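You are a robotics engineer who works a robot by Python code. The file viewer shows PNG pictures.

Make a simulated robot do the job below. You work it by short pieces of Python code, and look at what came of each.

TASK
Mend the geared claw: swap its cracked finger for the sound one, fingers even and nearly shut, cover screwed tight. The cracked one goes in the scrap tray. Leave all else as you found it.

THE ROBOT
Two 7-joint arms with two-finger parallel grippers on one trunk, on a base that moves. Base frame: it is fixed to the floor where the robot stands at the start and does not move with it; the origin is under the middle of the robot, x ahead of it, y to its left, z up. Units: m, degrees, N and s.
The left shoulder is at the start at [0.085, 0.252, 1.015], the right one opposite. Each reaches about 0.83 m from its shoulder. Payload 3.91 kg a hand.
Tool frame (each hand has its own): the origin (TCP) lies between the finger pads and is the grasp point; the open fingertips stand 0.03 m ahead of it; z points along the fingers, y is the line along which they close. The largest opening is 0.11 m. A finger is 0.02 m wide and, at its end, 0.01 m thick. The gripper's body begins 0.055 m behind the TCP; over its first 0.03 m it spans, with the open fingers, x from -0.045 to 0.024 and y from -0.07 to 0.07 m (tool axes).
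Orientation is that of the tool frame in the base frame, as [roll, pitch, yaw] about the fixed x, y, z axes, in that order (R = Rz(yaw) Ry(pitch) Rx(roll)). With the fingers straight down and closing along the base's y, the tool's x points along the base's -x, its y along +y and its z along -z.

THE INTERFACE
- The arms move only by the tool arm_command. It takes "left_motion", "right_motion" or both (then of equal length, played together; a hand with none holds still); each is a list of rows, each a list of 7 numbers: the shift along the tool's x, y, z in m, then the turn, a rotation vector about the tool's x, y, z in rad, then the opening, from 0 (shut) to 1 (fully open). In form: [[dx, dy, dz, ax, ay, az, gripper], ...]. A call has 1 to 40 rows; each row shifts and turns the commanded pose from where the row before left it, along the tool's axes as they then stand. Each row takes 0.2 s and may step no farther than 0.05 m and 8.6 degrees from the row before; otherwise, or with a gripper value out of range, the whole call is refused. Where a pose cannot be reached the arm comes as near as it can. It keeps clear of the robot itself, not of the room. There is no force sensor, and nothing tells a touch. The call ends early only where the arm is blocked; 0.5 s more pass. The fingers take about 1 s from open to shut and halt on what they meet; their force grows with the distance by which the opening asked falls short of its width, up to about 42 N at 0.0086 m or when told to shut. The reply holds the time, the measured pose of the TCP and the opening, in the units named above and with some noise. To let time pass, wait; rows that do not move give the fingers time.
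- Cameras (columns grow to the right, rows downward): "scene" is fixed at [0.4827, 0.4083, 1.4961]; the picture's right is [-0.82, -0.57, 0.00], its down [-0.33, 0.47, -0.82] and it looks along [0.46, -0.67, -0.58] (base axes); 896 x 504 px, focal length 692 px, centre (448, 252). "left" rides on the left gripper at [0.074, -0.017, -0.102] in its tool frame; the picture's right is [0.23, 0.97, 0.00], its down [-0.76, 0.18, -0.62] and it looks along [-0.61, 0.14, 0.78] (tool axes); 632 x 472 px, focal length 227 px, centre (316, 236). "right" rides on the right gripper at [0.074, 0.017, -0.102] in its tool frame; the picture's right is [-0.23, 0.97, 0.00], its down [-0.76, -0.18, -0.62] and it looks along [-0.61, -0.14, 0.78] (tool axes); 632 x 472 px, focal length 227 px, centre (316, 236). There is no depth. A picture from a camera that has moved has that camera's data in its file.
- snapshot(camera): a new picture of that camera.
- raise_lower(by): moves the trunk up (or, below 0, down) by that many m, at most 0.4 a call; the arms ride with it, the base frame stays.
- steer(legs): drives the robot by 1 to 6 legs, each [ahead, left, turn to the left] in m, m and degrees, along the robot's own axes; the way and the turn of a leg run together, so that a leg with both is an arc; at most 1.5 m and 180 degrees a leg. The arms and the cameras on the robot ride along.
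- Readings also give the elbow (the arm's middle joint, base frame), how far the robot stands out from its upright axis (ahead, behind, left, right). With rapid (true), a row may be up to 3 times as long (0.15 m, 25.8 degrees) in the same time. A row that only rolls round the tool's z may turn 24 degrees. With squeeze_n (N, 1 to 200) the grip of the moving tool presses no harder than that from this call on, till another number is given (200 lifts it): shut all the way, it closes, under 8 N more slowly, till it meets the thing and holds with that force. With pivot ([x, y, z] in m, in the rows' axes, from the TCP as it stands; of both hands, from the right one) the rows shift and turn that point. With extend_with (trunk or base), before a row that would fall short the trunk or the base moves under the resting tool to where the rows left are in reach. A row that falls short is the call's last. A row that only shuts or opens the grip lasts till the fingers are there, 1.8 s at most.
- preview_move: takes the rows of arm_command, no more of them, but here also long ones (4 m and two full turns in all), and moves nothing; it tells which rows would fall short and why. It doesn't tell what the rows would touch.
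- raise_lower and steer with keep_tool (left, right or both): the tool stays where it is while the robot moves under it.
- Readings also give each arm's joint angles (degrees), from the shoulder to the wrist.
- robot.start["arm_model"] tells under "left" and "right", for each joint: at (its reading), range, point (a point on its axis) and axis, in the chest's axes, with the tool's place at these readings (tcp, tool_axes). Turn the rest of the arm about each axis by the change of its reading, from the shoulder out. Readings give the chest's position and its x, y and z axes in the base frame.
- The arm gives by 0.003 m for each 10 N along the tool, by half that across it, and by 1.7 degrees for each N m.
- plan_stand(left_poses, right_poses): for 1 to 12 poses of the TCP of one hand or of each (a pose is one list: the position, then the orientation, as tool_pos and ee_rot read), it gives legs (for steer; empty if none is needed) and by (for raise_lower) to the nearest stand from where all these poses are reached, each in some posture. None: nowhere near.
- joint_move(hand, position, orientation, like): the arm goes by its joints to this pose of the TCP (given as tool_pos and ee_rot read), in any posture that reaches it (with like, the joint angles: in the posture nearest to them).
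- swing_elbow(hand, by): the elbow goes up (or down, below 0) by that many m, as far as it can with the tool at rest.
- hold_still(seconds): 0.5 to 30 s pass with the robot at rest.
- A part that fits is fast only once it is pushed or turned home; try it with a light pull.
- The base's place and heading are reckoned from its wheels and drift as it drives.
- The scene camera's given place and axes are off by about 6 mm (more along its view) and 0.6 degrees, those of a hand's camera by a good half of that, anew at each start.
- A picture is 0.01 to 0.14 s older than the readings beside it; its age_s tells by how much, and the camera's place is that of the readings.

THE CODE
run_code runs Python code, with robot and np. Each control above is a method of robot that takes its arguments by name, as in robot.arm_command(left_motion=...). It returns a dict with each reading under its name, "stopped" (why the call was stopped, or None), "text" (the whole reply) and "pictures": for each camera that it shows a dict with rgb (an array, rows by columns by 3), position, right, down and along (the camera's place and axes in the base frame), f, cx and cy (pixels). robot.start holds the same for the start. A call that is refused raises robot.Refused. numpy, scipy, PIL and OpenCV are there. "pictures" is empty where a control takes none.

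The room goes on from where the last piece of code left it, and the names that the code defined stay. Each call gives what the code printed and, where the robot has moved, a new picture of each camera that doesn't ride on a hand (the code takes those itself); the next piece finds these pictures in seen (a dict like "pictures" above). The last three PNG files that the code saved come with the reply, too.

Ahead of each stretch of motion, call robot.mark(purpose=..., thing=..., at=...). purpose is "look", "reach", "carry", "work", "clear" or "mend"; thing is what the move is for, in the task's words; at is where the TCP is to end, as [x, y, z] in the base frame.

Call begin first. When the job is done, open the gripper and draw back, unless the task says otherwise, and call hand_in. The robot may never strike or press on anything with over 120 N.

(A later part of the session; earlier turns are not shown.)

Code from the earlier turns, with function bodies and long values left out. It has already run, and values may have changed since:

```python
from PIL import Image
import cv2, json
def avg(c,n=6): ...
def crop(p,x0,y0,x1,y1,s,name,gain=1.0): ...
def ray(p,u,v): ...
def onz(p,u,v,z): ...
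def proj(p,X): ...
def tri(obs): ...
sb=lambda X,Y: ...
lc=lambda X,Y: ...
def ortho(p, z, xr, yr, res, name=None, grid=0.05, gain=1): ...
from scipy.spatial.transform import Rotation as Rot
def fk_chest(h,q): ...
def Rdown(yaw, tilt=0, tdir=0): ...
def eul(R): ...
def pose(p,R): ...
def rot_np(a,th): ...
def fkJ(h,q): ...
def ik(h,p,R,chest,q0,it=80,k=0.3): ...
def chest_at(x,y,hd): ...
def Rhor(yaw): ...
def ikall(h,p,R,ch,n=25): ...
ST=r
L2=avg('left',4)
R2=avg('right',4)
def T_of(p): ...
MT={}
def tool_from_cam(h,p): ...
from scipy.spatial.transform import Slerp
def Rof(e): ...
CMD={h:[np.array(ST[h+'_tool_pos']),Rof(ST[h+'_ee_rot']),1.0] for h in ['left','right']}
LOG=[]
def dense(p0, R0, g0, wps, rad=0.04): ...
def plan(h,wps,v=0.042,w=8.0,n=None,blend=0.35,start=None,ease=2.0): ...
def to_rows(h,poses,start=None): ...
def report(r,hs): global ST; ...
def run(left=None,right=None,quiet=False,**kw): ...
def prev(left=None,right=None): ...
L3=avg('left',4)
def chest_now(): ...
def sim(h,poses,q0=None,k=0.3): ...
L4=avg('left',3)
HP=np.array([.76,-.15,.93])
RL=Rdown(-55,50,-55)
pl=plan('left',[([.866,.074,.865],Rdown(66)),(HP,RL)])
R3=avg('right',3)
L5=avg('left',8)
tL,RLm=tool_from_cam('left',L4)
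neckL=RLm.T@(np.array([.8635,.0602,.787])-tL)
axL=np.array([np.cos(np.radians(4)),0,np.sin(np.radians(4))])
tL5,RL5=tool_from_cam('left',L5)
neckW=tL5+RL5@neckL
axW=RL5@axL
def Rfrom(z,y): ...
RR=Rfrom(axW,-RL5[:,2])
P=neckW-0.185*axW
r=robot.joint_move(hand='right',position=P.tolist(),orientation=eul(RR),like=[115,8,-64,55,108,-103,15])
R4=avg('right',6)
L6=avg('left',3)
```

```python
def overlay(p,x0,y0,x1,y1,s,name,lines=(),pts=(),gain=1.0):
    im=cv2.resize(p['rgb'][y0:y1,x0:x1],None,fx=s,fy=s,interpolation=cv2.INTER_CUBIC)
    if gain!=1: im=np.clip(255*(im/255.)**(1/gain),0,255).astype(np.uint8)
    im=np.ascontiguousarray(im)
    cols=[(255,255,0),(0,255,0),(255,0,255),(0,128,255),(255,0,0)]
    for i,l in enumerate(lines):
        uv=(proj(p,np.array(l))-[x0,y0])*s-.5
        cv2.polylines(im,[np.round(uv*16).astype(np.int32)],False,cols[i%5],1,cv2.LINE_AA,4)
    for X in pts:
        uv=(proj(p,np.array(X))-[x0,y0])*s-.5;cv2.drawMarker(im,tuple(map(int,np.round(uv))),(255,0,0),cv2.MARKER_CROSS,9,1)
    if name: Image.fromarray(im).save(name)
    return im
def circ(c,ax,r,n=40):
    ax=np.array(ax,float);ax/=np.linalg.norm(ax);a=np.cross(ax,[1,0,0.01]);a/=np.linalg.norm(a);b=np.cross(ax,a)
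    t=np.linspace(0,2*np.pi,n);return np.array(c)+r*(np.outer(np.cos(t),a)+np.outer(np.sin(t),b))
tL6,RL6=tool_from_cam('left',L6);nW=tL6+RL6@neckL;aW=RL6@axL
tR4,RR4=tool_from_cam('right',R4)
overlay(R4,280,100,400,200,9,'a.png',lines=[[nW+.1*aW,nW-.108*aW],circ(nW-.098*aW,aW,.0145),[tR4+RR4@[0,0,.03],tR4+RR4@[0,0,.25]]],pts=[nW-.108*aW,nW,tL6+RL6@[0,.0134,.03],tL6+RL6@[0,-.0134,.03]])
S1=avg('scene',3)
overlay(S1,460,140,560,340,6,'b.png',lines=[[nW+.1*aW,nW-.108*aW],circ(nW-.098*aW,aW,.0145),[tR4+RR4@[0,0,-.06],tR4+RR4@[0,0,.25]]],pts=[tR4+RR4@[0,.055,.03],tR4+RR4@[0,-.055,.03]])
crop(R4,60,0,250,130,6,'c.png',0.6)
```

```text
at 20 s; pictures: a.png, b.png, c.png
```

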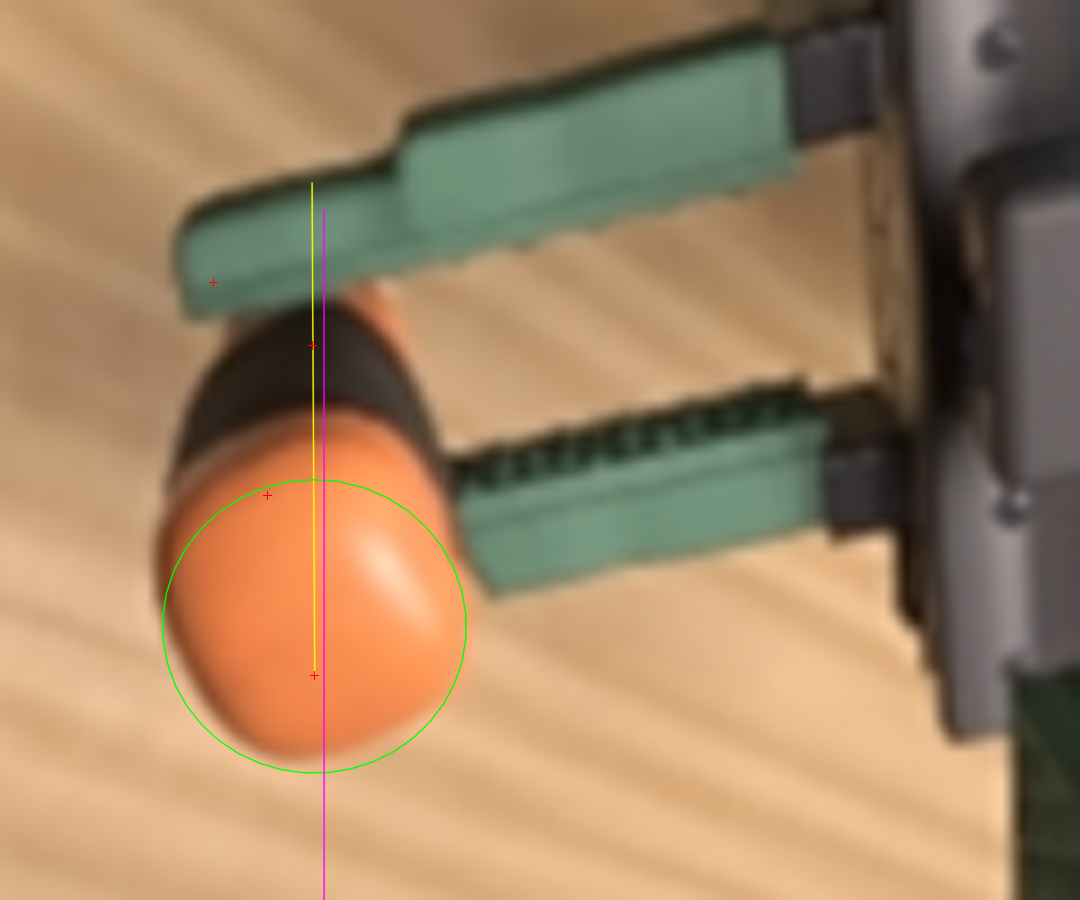

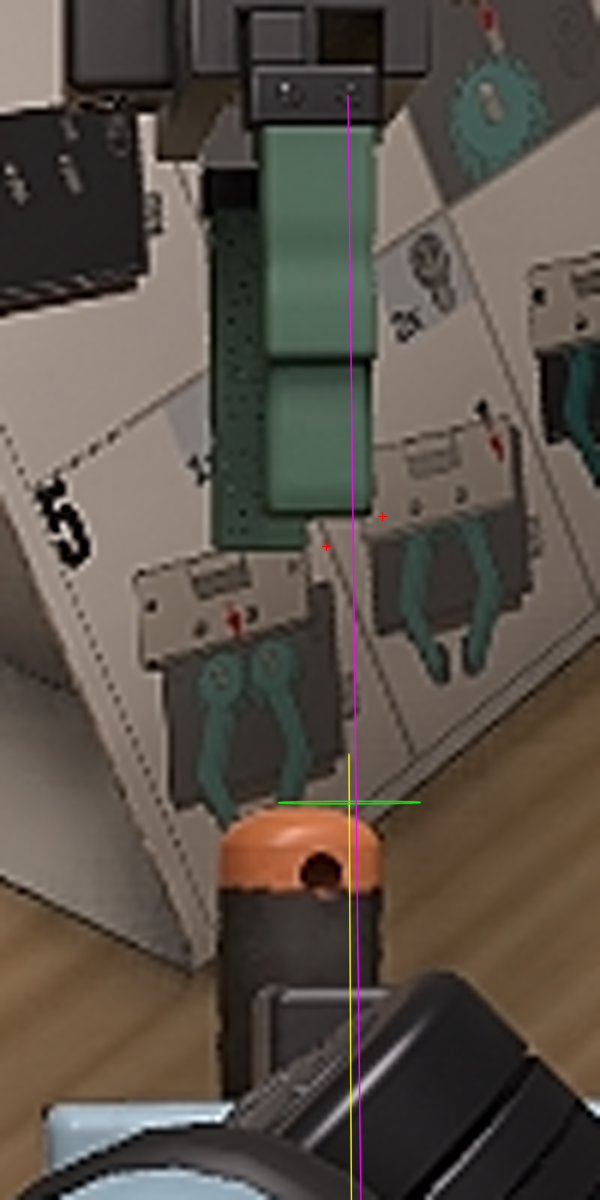

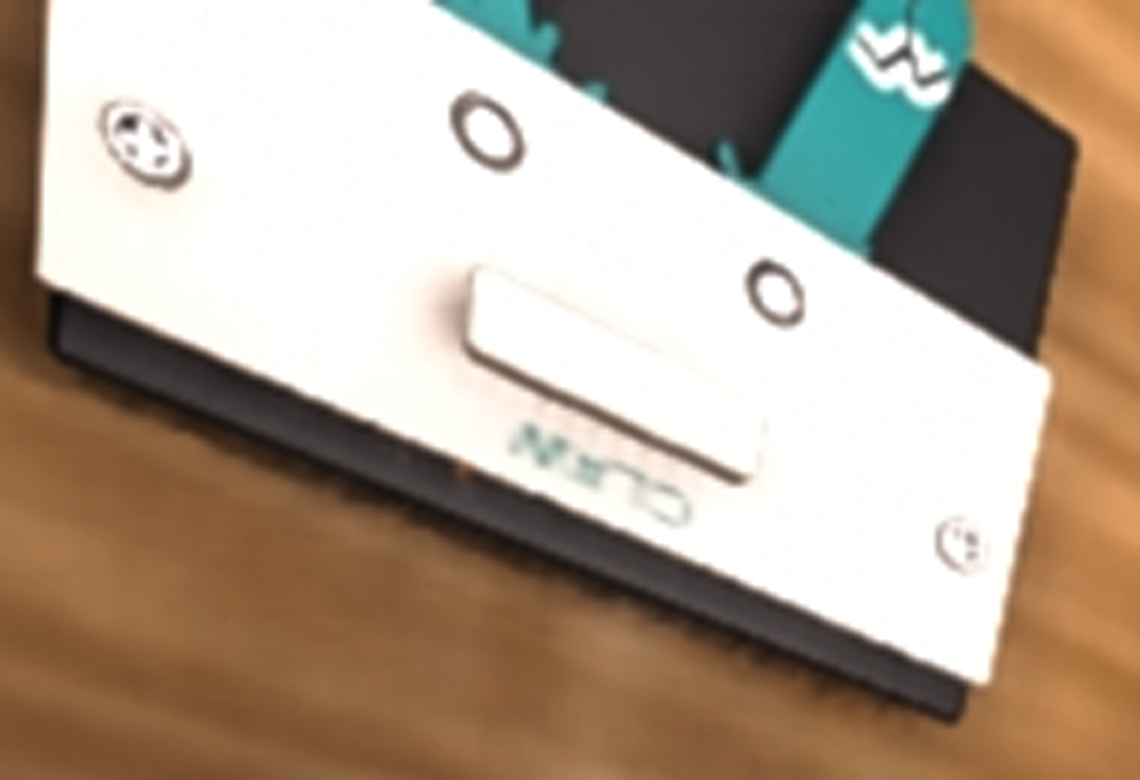

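```python
P=nW-0.069*aW+0.001*RR[:,0]
robot.mark(purpose='reach',thing='screwdriver',at=P.tolist())
pl=plan('right',[(P+(-0.06)*aW,RR,0.55),(P,RR,0.45)],v=0.03)
pl+=[(P,RR,0.0)]
r=run(right=pl)
report(r,['left'])
R5=avg('right',4);L7=avg('left',3)
print(tool_from_cam('right',R5)[0],tool_from_cam('left',L7)[0])
crop(R5,0,0,632,400,2,'a.png');crop(L7,0,0,632,400,2,'b.png')
```

```text
t 21.7 right [ 0.7865 -0.186   0.9618] [143.5, -0.2, -145.0] w 0.0291 err mm [-1.3  3.1  1.3] deg [0.34 0.26 0.19] q [105.   8. -69.  68. 105. -91.  21.] stopped None
t 21.7 left [ 0.7608 -0.1508  0.931 ] [180.0, 49.9, 125.0] w 0.0268 err mm [ 0.8 -0.8  1. ] deg [0.08 0.06 0.  ] q [ 118.   49. -103.  126. -132.   38. -134.] stopped None
[ 0.786  -0.1862  0.9612] [ 0.7609 -0.1524  0.9309]
at 22 s; pictures: scene, a.png, b.png
```

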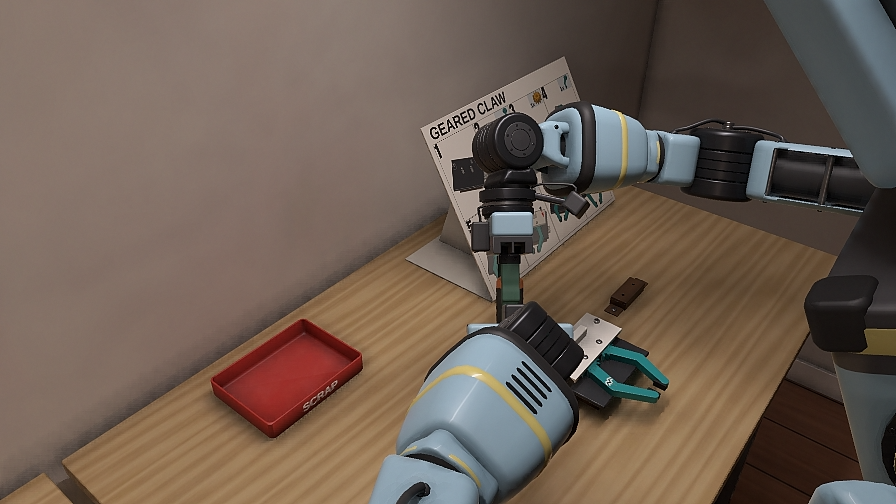

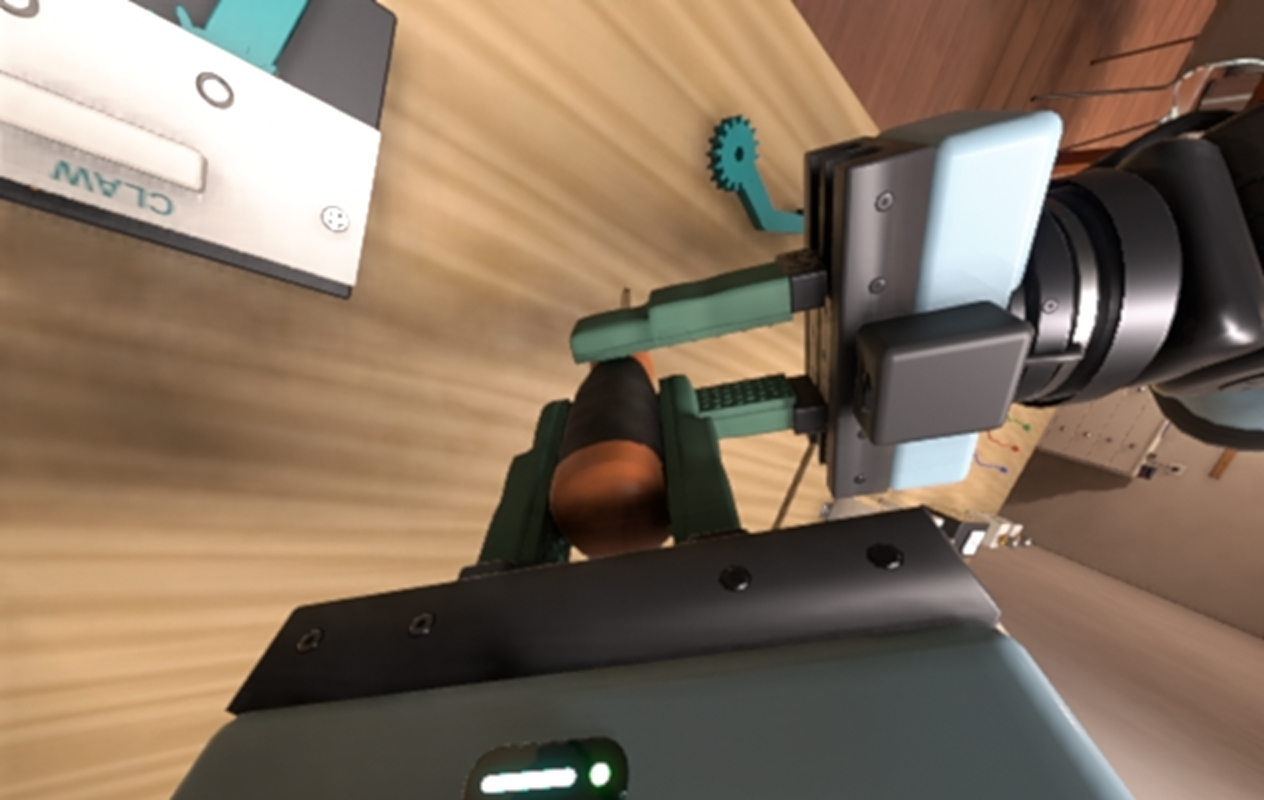

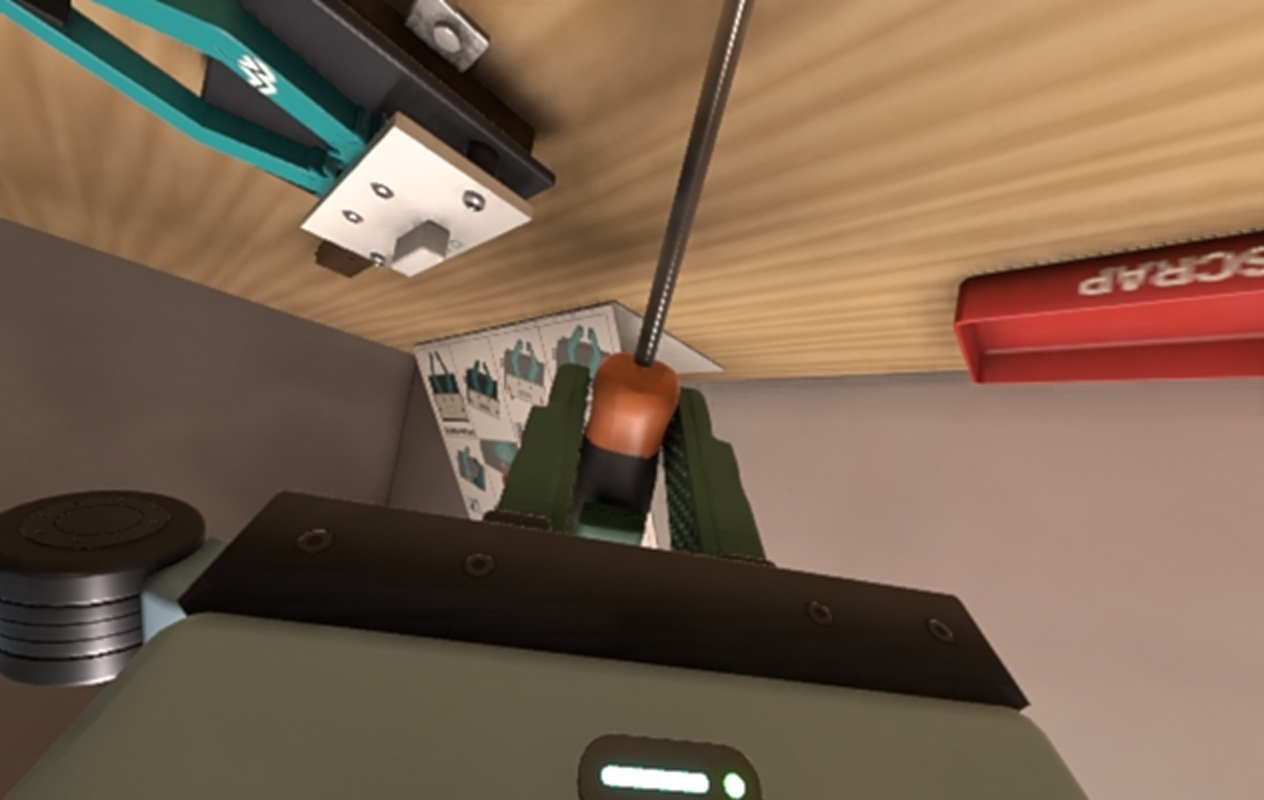

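```python
def cam_of(h,p,R):
    Rm=R@MT[h][1];return dict(position=p+R@MT[h][0],right=Rm[:,0],down=Rm[:,1],along=Rm[:,2],f=226.8,cx=316.,cy=236.)
HO_L=[np.array(x) for x in CMD['left'][:2]];HO_R=[np.array(x) for x in CMD['right'][:2]]
SL=np.array([.745,-.249,.827]);SR=np.array([.736,-.362,.827]);H1=np.array([.735,-.487,.79]);H2=np.array([.732,-.523,.79])
print(tri([(L2,293/2,170/2),(R2,829/2,277/2)]),tri([(L2,241/2,158/2),(R2,782/2,287/2)]))
for C in [(.63,-.16,.90),(.60,-.18,.90),(.59,-.22,.90)]:
  for azm in [-40,-55,-70,-80]:
    for tl_ in [50]:
        R=Rdown(azm,tl_,azm);P=np.array(C)-R@MT['left'][0]
        pl=plan('left',[(HO_L[0]-0.06*HO_L[1][:,2],HO_L[1]),(P,R)])
        q,w_,e,el=sim('left',pl)
        c=cam_of('left',P,R);tip=P+R[:,2]*.03
        print(C,azm,tl_,P.round(3),q.round(0),round(w_),round(e,3),el.round(2),proj(c,np.array([SL,SR,H1])).round(0).tolist(),'tipdist',np.linalg.norm((tip-SL)[:2]).round(3),np.linalg.norm((tip-SR)[:2]).round(3))
```

```text
(array([ 0.7396, -0.4903,  0.7893]), [0.0003, 0.0003]) (array([ 0.7367, -0.5267,  0.7911]), [0.0005, 0.0005])
(0.63, -0.16, 0.9) -40 50 [ 0.738 -0.228  0.891] [  99.   31.  -91.  126. -155.   67. -112.] 9 0.0 [0.64 0.17 1.02] [[311.0, 129.0], [199.0, 139.0], [144.0, 118.0]] tipdist 0.012 0.121
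(0.63, -0.16, 0.9) -55 50 [ 0.716 -0.253  0.891] [  99.   32.  -91.  125. -148.   55. -126.] 10 0.0 [0.64 0.17 1.02] [[369.0, 139.0], [266.0, 160.0], [224.0, 147.0]] tipdist 0.028 0.09
(0.63, -0.16, 0.9) -70 50 [ 0.689 -0.272  0.891] [ 103.   31.  -94.  123. -137.   44. -140.] 10 0.0 [0.65 0.17 1.04] [[434.0, 141.0], [325.0, 173.0], [287.0, 165.0]] tipdist 0.066 0.078
(0.63, -0.16, 0.9) -80 50 [ 0.669 -0.281  0.891] [ 107.   30.  -98.  122. -128.   37. -150.] 10 0.0 [0.65 0.17 1.06] [[486.0, 138.0], [364.0, 179.0], [326.0, 173.0]] tipdist 0.09 0.086
(0.6, -0.18, 0.9) -40 50 [ 0.708 -0.248  0.891] [  99.   27.  -93.  128. -158.   72. -108.] 6 0.0 [0.65 0.15 1.02] [[357.0, 148.0], [242.0, 153.0], [179.0, 130.0]] tipdist 0.024 0.1
(0.6, -0.18, 0.9) -55 50 [ 0.686 -0.273  0.891] [  98.   27.  -92.  127. -152.   61. -121.] 9 0.0 [0.65 0.15 1.01] [[419.0, 152.0], [302.0, 168.0], [250.0, 154.0]] tipdist 0.063 0.079
(0.6, -0.18, 0.9) -70 50 [ 0.659 -0.292  0.891] [ 101.   27.  -94.  126. -143.   50. -134.] 9 0.0 [0.65 0.15 1.02] [[498.0, 149.0], [361.0, 178.0], [310.0, 169.0]] tipdist 0.101 0.084
(0.6, -0.18, 0.9) -80 50 [ 0.639 -0.301  0.891] [ 104.   27.  -97.  125. -135.   42. -144.] 9 0.0 [0.66 0.15 1.04] [[569.0, 141.0], [402.0, 183.0], [349.0, 175.0]] tipdist 0.126 0.101
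(0.59, -0.22, 0.9) -40 50 [ 0.698 -0.288  0.891] [ 102.   19.  -96.  124. -157.   75. -103.] 7 0.0 [0.66 0.1  1.03] [[419.0, 150.0], [280.0, 155.0], [205.0, 130.0]] tipdist 0.061 0.063
(0.59, -0.22, 0.9) -55 50 [ 0.676 -0.313  0.891] [ 100.   19.  -94.  123. -153.   63. -116.] 9 0.0 [0.66 0.11 1.02] [[497.0, 147.0], [339.0, 167.0], [271.0, 151.0]] tipdist 0.1 0.055
(0.59, -0.22, 0.9) -70 50 [ 0.649 -0.332  0.891] [ 102.   19.  -95.  122. -145.   52. -130.] 9 0.0 [0.66 0.11 1.02] [[614.0, 132.0], [399.0, 174.0], [330.0, 165.0]] tipdist 0.137 0.079
(0.59, -0.22, 0.9) -80 50 [ 0.629 -0.341  0.891] [ 104.   19.  -97.  121. -138.   45. -139.] 9 0.0 [0.67 0.1  1.04] [[744.0, 106.0], [445.0, 176.0], [369.0, 170.0]] tipdist 0.16 0.103
at 22 s; pictures: none, as the robot has not moved
```

```python
from scipy.spatial import cKDTree
def boxpts(lo,hi,s=0.008):
    ax=[np.linspace(l,h,max(2,int(np.ceil((h-l)/s))+1)) for l,h in zip(lo,hi)]
    G=np.array(np.meshgrid(*ax,indexing='ij')).reshape(3,-1).T
    m=np.any((np.abs(G-lo)<1e-9)|(np.abs(G-hi)<1e-9),1);return G[m]
def cylpts(r,z0,z1,s=0.008):
    return np.concatenate([circ([0,0,z],[0,0,1],r,max(6,int(2*np.pi*r/s))) for z in np.linspace(z0,z1,int(abs(z1-z0)/s)+2)])
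_hc={}
def handpts(h,g,sd=False):
    k=(h,round(g,2),sd)
    if k in _hc: return _hc[k]
    w=g*.055;s=-1 if h=='left' else 1;P=[]
    for sg in (1,-1):
        for lo,hi in [([-.01,w,0],[.01,w+.01,.03]),([-.011,w,-.055],[.011,w+.017,0])]:
            P.append(boxpts(np.array(lo),np.array(hi),.006)*[1,sg,1])
    P+= [boxpts(np.array([-.024,-.07,-.1]),np.array([.024,.07,-.055])),boxpts(np.array([-.045,-.022,-.1]),np.array([-.024,.022,-.055])),cylpts(.042,-.1,-.17),cylpts(.06,-.15,-.24),boxpts(np.array([.06,s*.017-.02,-.13]),np.array([.102,s*.017+.02,-.09]))]
    if sd: P+=[cylpts(.016,-.04,.069,.006),cylpts(.003,.069,.169,.004)]
    _hc[k]=np.concatenate(P);return _hc[k]
def clear(pl,pr,sd=True,gr=.27):
    N=max(len(pl),len(pr));out=[]
    for i in range(N):
        a=pl[min(i,len(pl)-1)];b=pr[min(i,len(pr)-1)]
        A=handpts('left',a[2])@a[1].T+a[0];B=handpts('right',max(b[2],gr) if sd else b[2],sd)@b[1].T+b[0]
        out.append(round(cKDTree(A).query(B)[0].min()*1000))
    return out
RW=Rdown(-70,50,-70);PW=np.array([.575,-.18,.90])-RW@MT['left'][0]
l0=CMD['left'];r0=CMD['right']
pl=[(l0[0],l0[1],0.55)]+plan('left',[(l0[0]-0.065*l0[1][:,2],l0[1],0.7),([.625,-.15,.965],Rdown(-62,50,-62),0.9),(PW,RW,1.0)],start=[l0[0],l0[1],.55],v=0.028)
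PR=np.array([SL[0],SL[1],.85+.169])
pr=[(r0[0],r0[1],0.)]*3+plan('right',[(PR,Rdown(-90))])
print(len(pl),len(pr),clear(pl,pr))
print('tip z',[round((p+R[:,2]*.169)[2],3) for p,R,g in pr])
print('tip xy',[(p+R[:,2]*.169)[:2].round(2).tolist() for p,R,g in pr])
print(clear([(PW,RW,1.)],[(np.array([SL[0],SL[1],.992]),Rdown(y),0) for y in range(-90,250,20)]))
print(sim('left',pl),sim('right',pr))
prev(left=pl,right=pr);
```

```text
16 21 [14, 15, 21, 33, 40, 42, 47, 57, 60, 58, 54, 53, 54, 50, 48, 47, 46, 46, 42, 40, 39]
tip z [np.float64(0.824), np.float64(0.824), np.float64(0.824), np.float64(0.824), np.float64(0.825), np.float64(0.826), np.float64(0.827), np.float64(0.828), np.float64(0.829), np.float64(0.83), np.float64(0.831), np.float64(0.832), np.float64(0.833), np.float64(0.835), np.float64(0.836), np.float64(0.838), np.float64(0.841), np.float64(0.843), np.float64(0.847), np.float64(0.849), np.float64(0.85)]
tip xy [[0.73, -0.11], [0.73, -0.11], [0.73, -0.11], [0.73, -0.11], [0.74, -0.11], [0.74, -0.11], [0.75, -0.12], [0.75, -0.12], [0.75, -0.13], [0.76, -0.14], [0.76, -0.15], [0.76, -0.16], [0.76, -0.17], [0.76, -0.18], [0.76, -0.19], [0.76, -0.2], [0.76, -0.21], [0.76, -0.23], [0.75, -0.24], [0.75, -0.25], [0.74, -0.25]]
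[33, 33, 33, 33, 33, 33, 33, 33, 33, 33, 33, 33, 33, 33, 33, 33, 33]
(array([  97.9755,   26.3724,  -92.8995,  129.7858, -146.2077,   54.4471,
       -132.0595]), np.float64(0.0), np.float64(0.045949043875571215), array([0.6489, 0.1464, 1.0106])) (array([126.3417,  14.8236, -84.966 ,  92.8036,  98.2786, -96.6759,
       164.9987]), np.float64(7.001345229493495), np.float64(3.528014953215162e-16), array([ 0.6374, -0.5356,  1.169 ]))
21 rows: left hand would fall short: row 7, 8, 9 (row 7: joint 4 at its end (1 is at the shoulder); short by 0.004 m and 0.0 degrees; another posture of the arm reaches the last pose; with extend_with the robot looks for a place from which the rows are in reach)
at 22 s; pictures: scene
```

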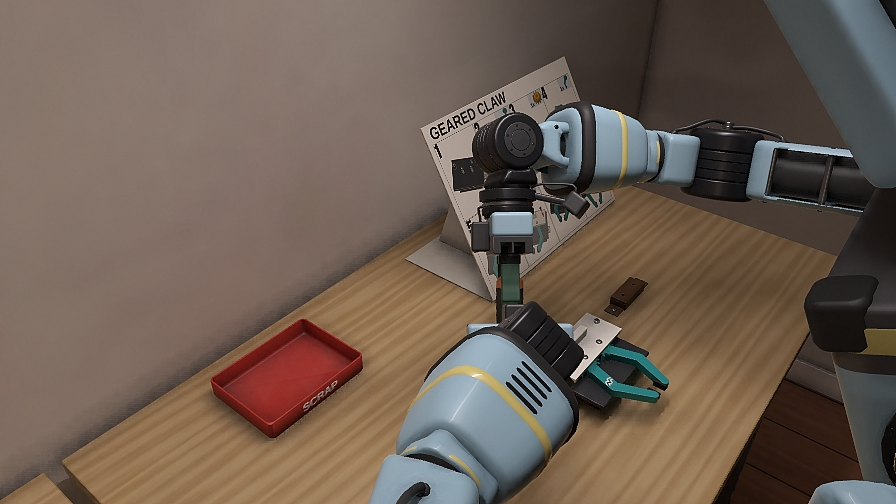

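```python
TIP=np.array([0,0,.169])
def plan_tip(wps,start=None,tip=None,h='right',**kw):
    tip=TIP if tip is None else tip
    p,R,g=start or CMD[h]
    out=plan(h,wps,start=[p+R@tip,R,g],**kw)
    return [(p-R@tip,R,g) for p,R,g in out]
pl=[(l0[0],l0[1],0.55)]+plan('left',[(l0[0]-0.055*l0[1][:,2],l0[1],0.7),([.655,-.185,.945],Rdown(-64,50,-64),0.9),(PW,RW,1.0)],start=[l0[0],l0[1],.55],v=0.025)
pr=[(r0[0],r0[1],0.)]*3+plan_tip([([.765,-.16,.85],Rot.from_matrix(RR).as_matrix() if False else Slerp([0,1],Rot.from_matrix([RR,Rdown(-90)]))(.55).as_matrix()),([SL[0],SL[1],.848],Rdown(-90))])
c=clear(pl,pr);print(c)
r=prev(left=pl,right=pr)
if 'every row' in r['text'] and min(c[3:])>12:
    robot.mark(purpose='carry',thing='screwdriver',at=pr[-1][0].tolist())
    r=run(left=pl,right=pr)
    R6=avg('right',6);L8=avg('left',6)
    print(tool_from_cam('right',R6)[0],tool_from_cam('left',L8)[0])
    crop(R6,0,0,632,400,2,'a.png');crop(L8,0,0,632,400,2,'b.png')
```

```text
[14, 15, 20, 31, 30, 23, 16, 14, 22, 32, 38, 47, 48, 50, 49, 46, 45, 41, 39, 39, 39]
21 rows: every row is in reach
t 26.7 left [ 0.636  -0.2935  0.8938] [179.9, 49.9, 110.1] w 0.1081 err mm [ 1.7 -1.2  2.8] deg [ 0.12 -0.03  0.18] q [ 107.   25. -102.  129. -149.   50. -122.] stopped None
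t 26.7 right [ 0.7455 -0.2498  1.0183] [180.0, 0.2, 90.0] w 0.029 err mm [ 0.5 -0.8  1.3] deg [-0.2 -0.  -0. ] q [124.  15. -83.  93.  96. -98. 165.] stopped None
[ 0.7433 -0.2493  1.0158] [ 0.6349 -0.295   0.8937]
at 27 s; pictures: scene, a.png, b.png
```

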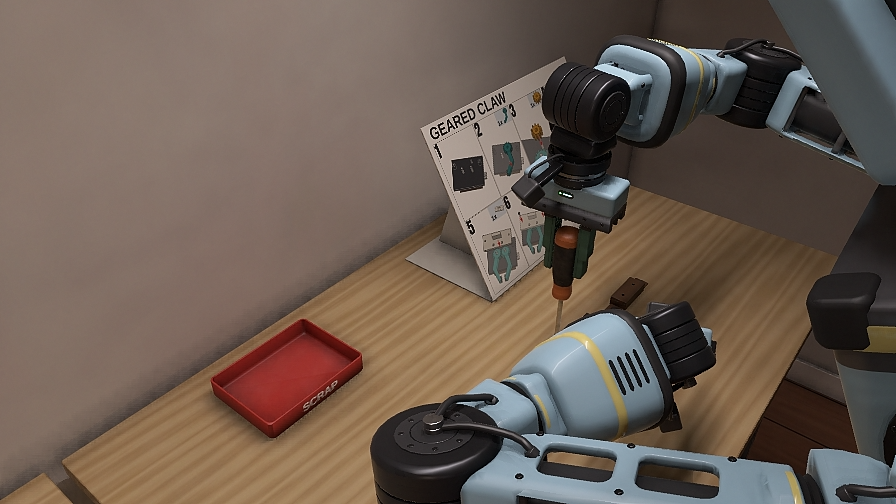

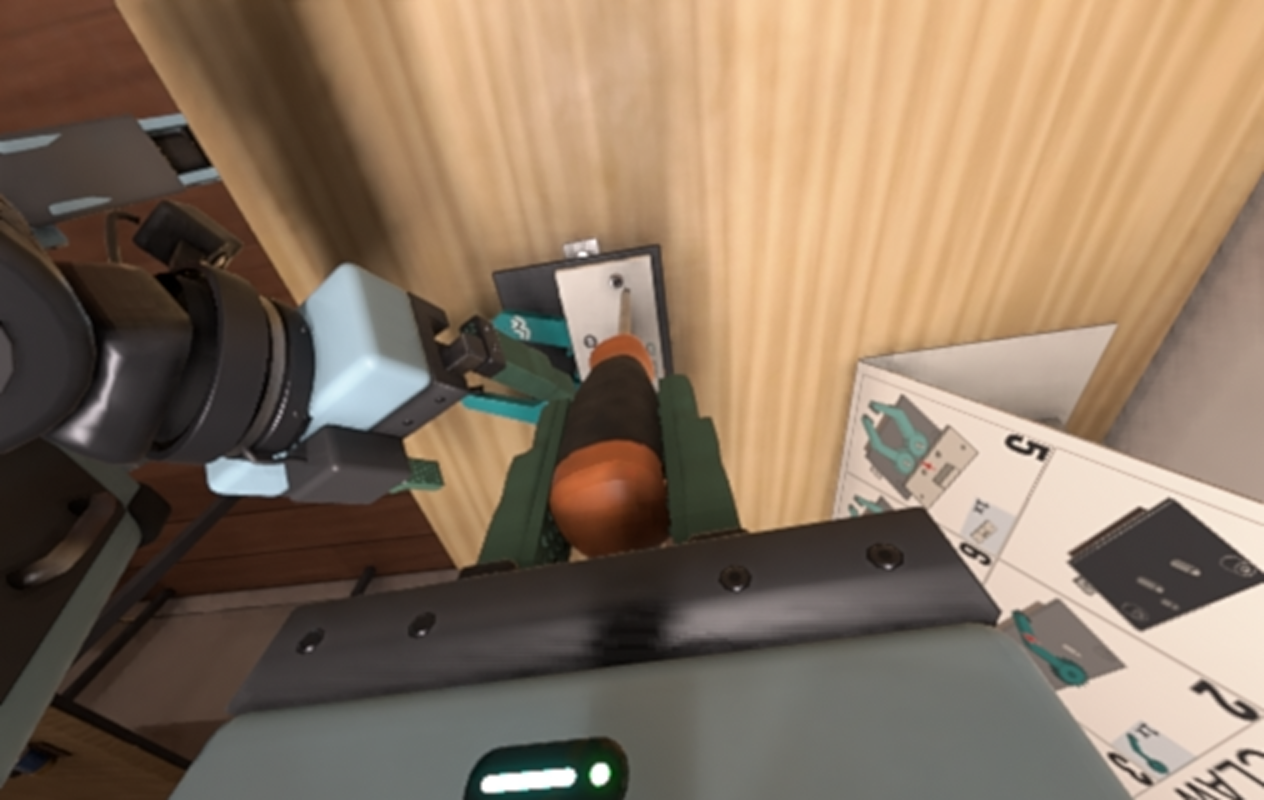

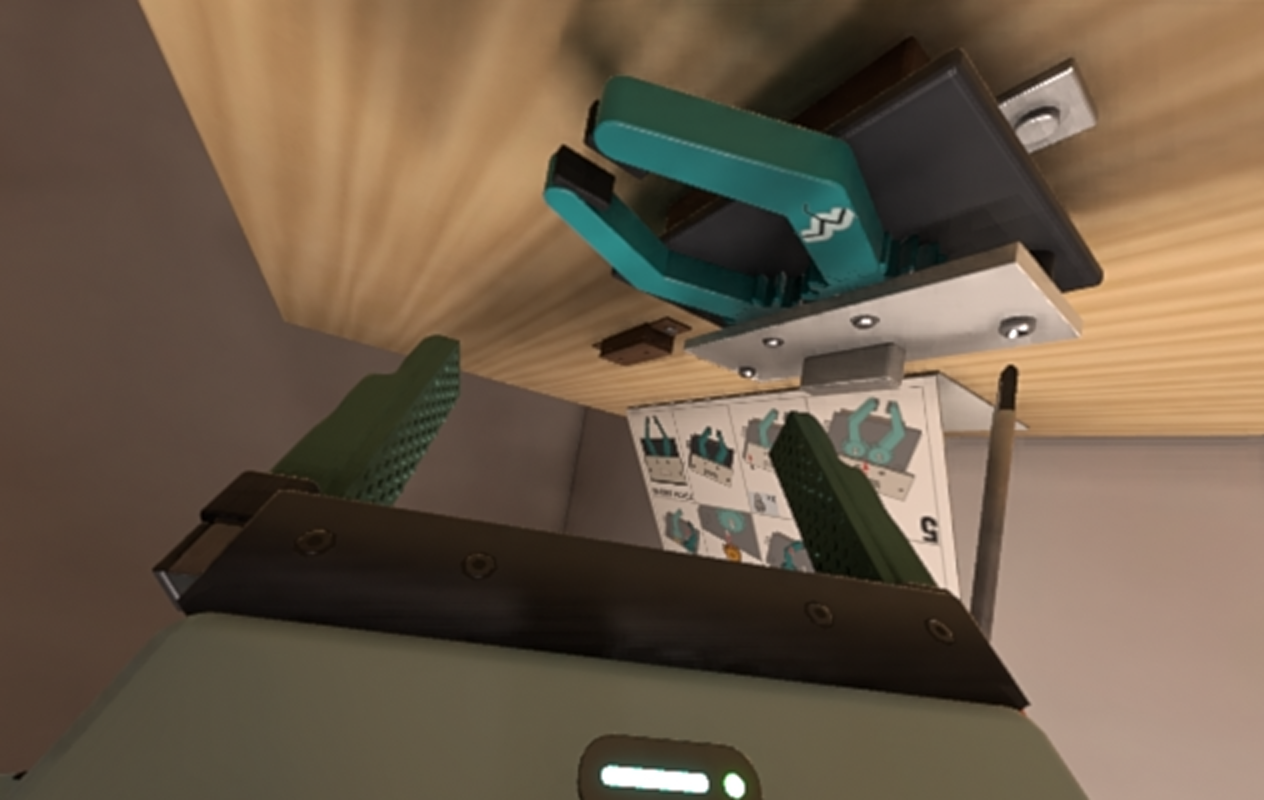

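```python
crop(R6,295,128,327,170,28,'a.png');crop(L8,488,150,528,210,20,'b.png');crop(L8,285,150,395,200,11,'c.png',1.3)
```

```text
at 27 s; pictures: a.png, b.png, c.png
```

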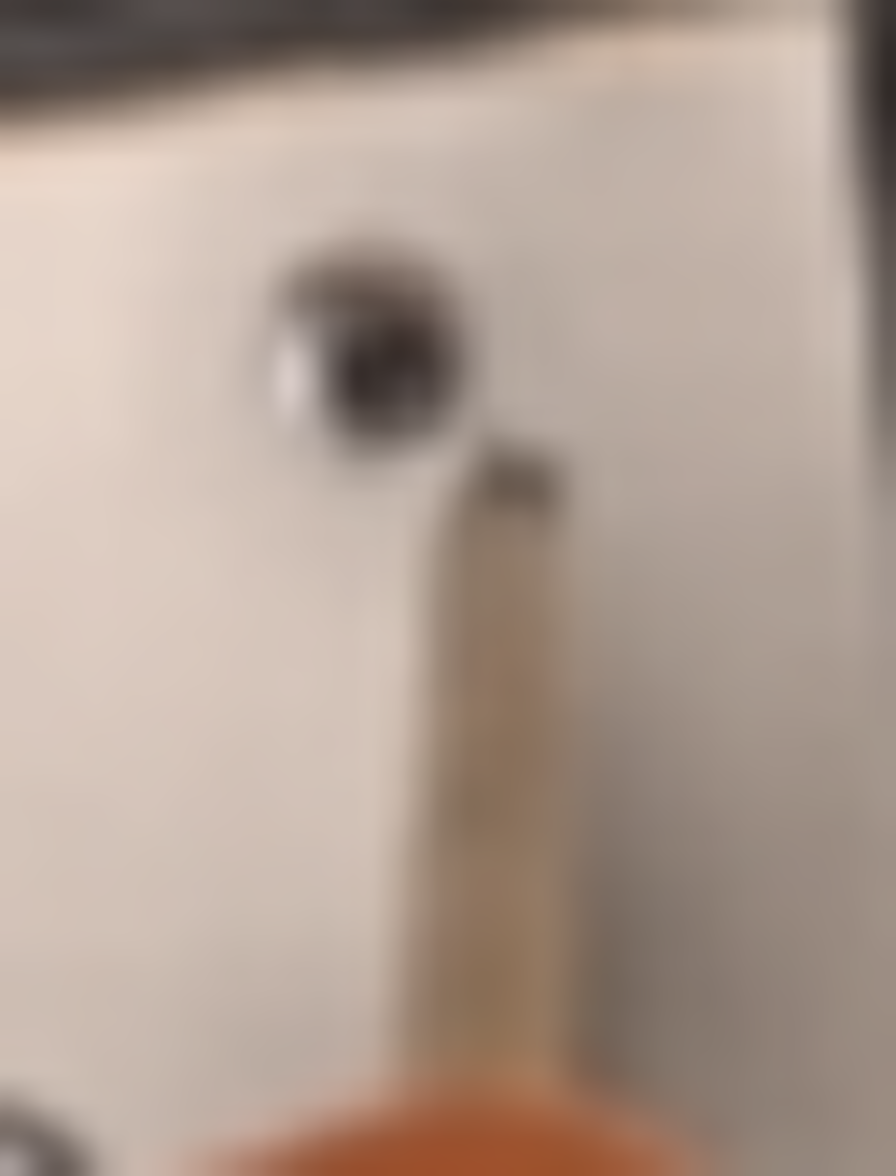

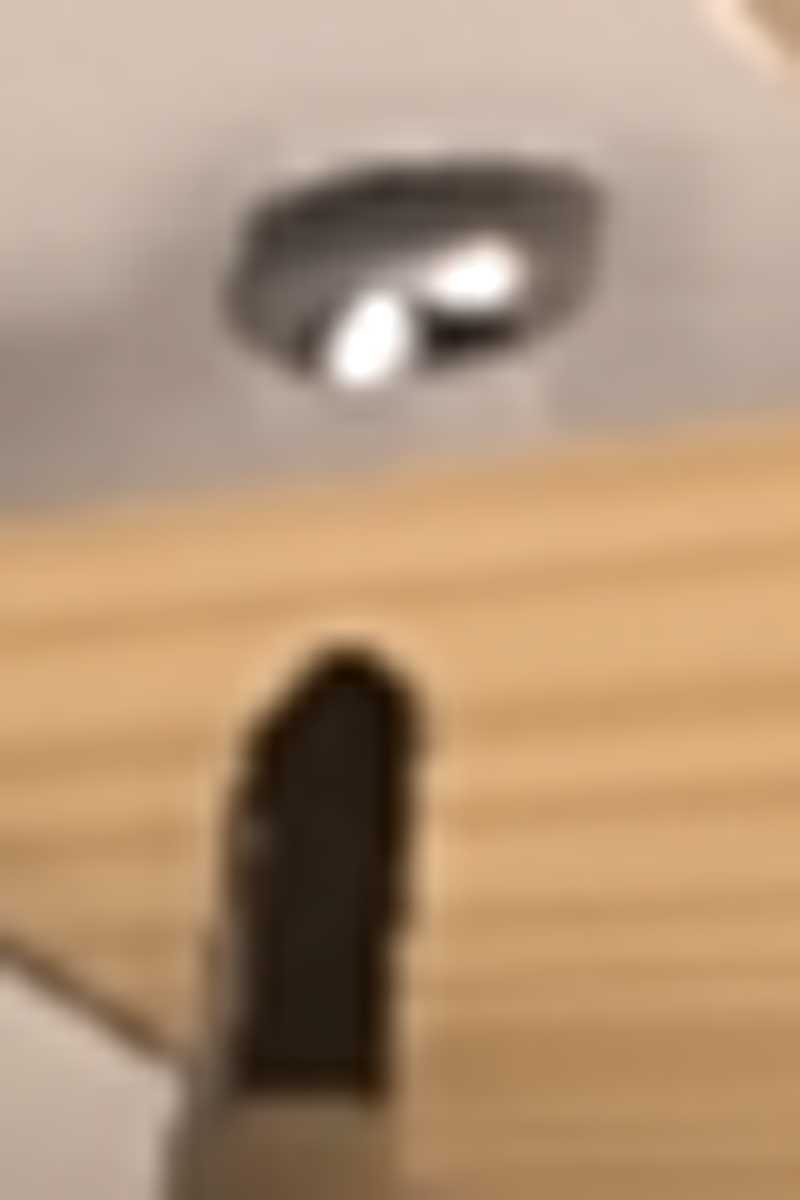

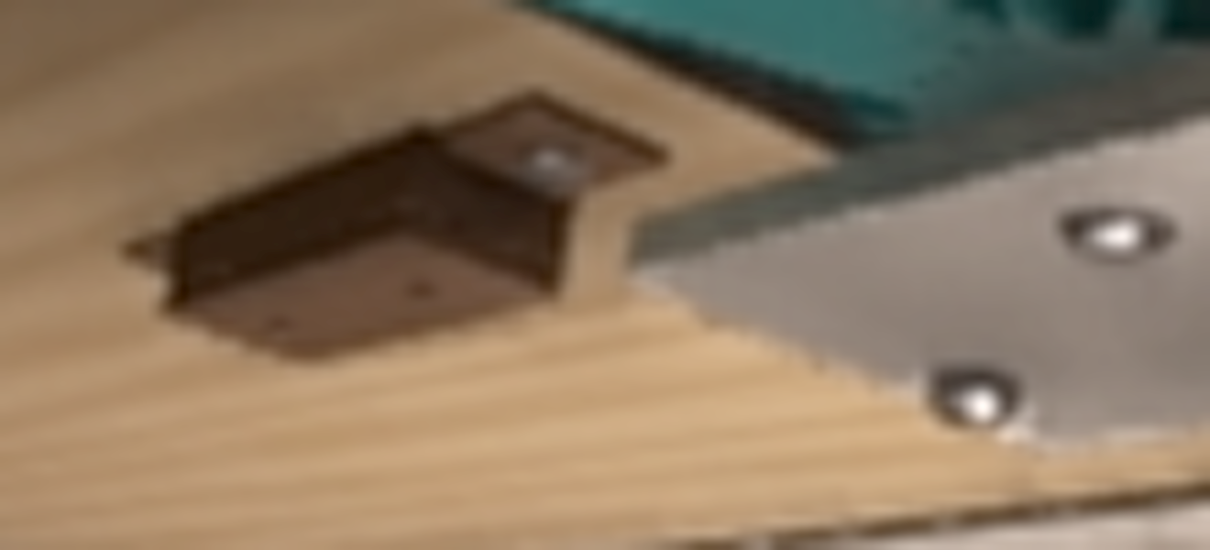

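```python
scr,e1=tri([(R6,308.3,141.3),(L8,508.5,166.8)]);tp,e2=tri([(R6,313.2,145.0),(L8,505.5,182.3)])
print(scr,e1,tp,e2,'offset mm',(scr-tp)*1000)
t6,Rr6=tool_from_cam('right',R6);print('tip in tool',Rr6.T@(tp-t6))
nk,e=tri([(R6,295+487/28,128+1150/28),(L8,493,305)]);print(nk,e)
# shaft direction from left picture
g=L8['rgb'].astype(float)
for v in [200,215,240,270,295]:
    u0=int(505.5-(v-182)*.115);print(v,u0-9,g[v,u0-9:u0+10].mean(1).round(0))
overlay(L8,440,150,560,340,6,'a.png',lines=[[tp,tp+[0,0,.1]]])
overlay(R6,270,110,350,210,11,'b.png',lines=[[tp,tp+[0,0,.1]],circ(tp+[0,0,.1],[0,0,1],.0025),circ(tp+[0,0,.105],[0,0,1],.013),circ(scr-[0,0,.003],[0,0,1],.0042)])
```

```text
[ 0.7335 -0.2511  0.8367] [0.0009, 0.0009] [ 0.7388 -0.2541  0.8443] [0.0012, 0.0012] offset mm [-5.39    2.9591 -7.6733]
tip in tool [-0.0042 -0.0043  0.1715]
[ 0.7396 -0.2518  0.9208] [0.0013, 0.0013]
200 494 [111. 125. 133. 131. 102.  86.  47.  26.  29.  29.  29.  28.  24.  78.
 150. 153. 148. 147. 148.]
215 492 [126. 130. 128.  92.  67.  70.  72.  75.  80.  83.  85.  89.  91.  94.
 100. 114. 124. 125. 127.]
240 489 [139. 142. 139.  94.  54.  51.  52.  56.  60.  65.  71.  77.  80.  81.
  91. 121. 143. 144. 141.]
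270 486 [148. 149. 137.  78.  48.  53.  54.  57.  60.  64.  68.  72.  73.  75.
  97. 141. 149. 147. 146.]
295 483 [155. 157. 146.  82.  46.  49.  49.  51.  54.  61.  70.  74.  72.  70.
  93. 142. 156. 154. 153.]
at 27 s; pictures: a.png, b.png
```

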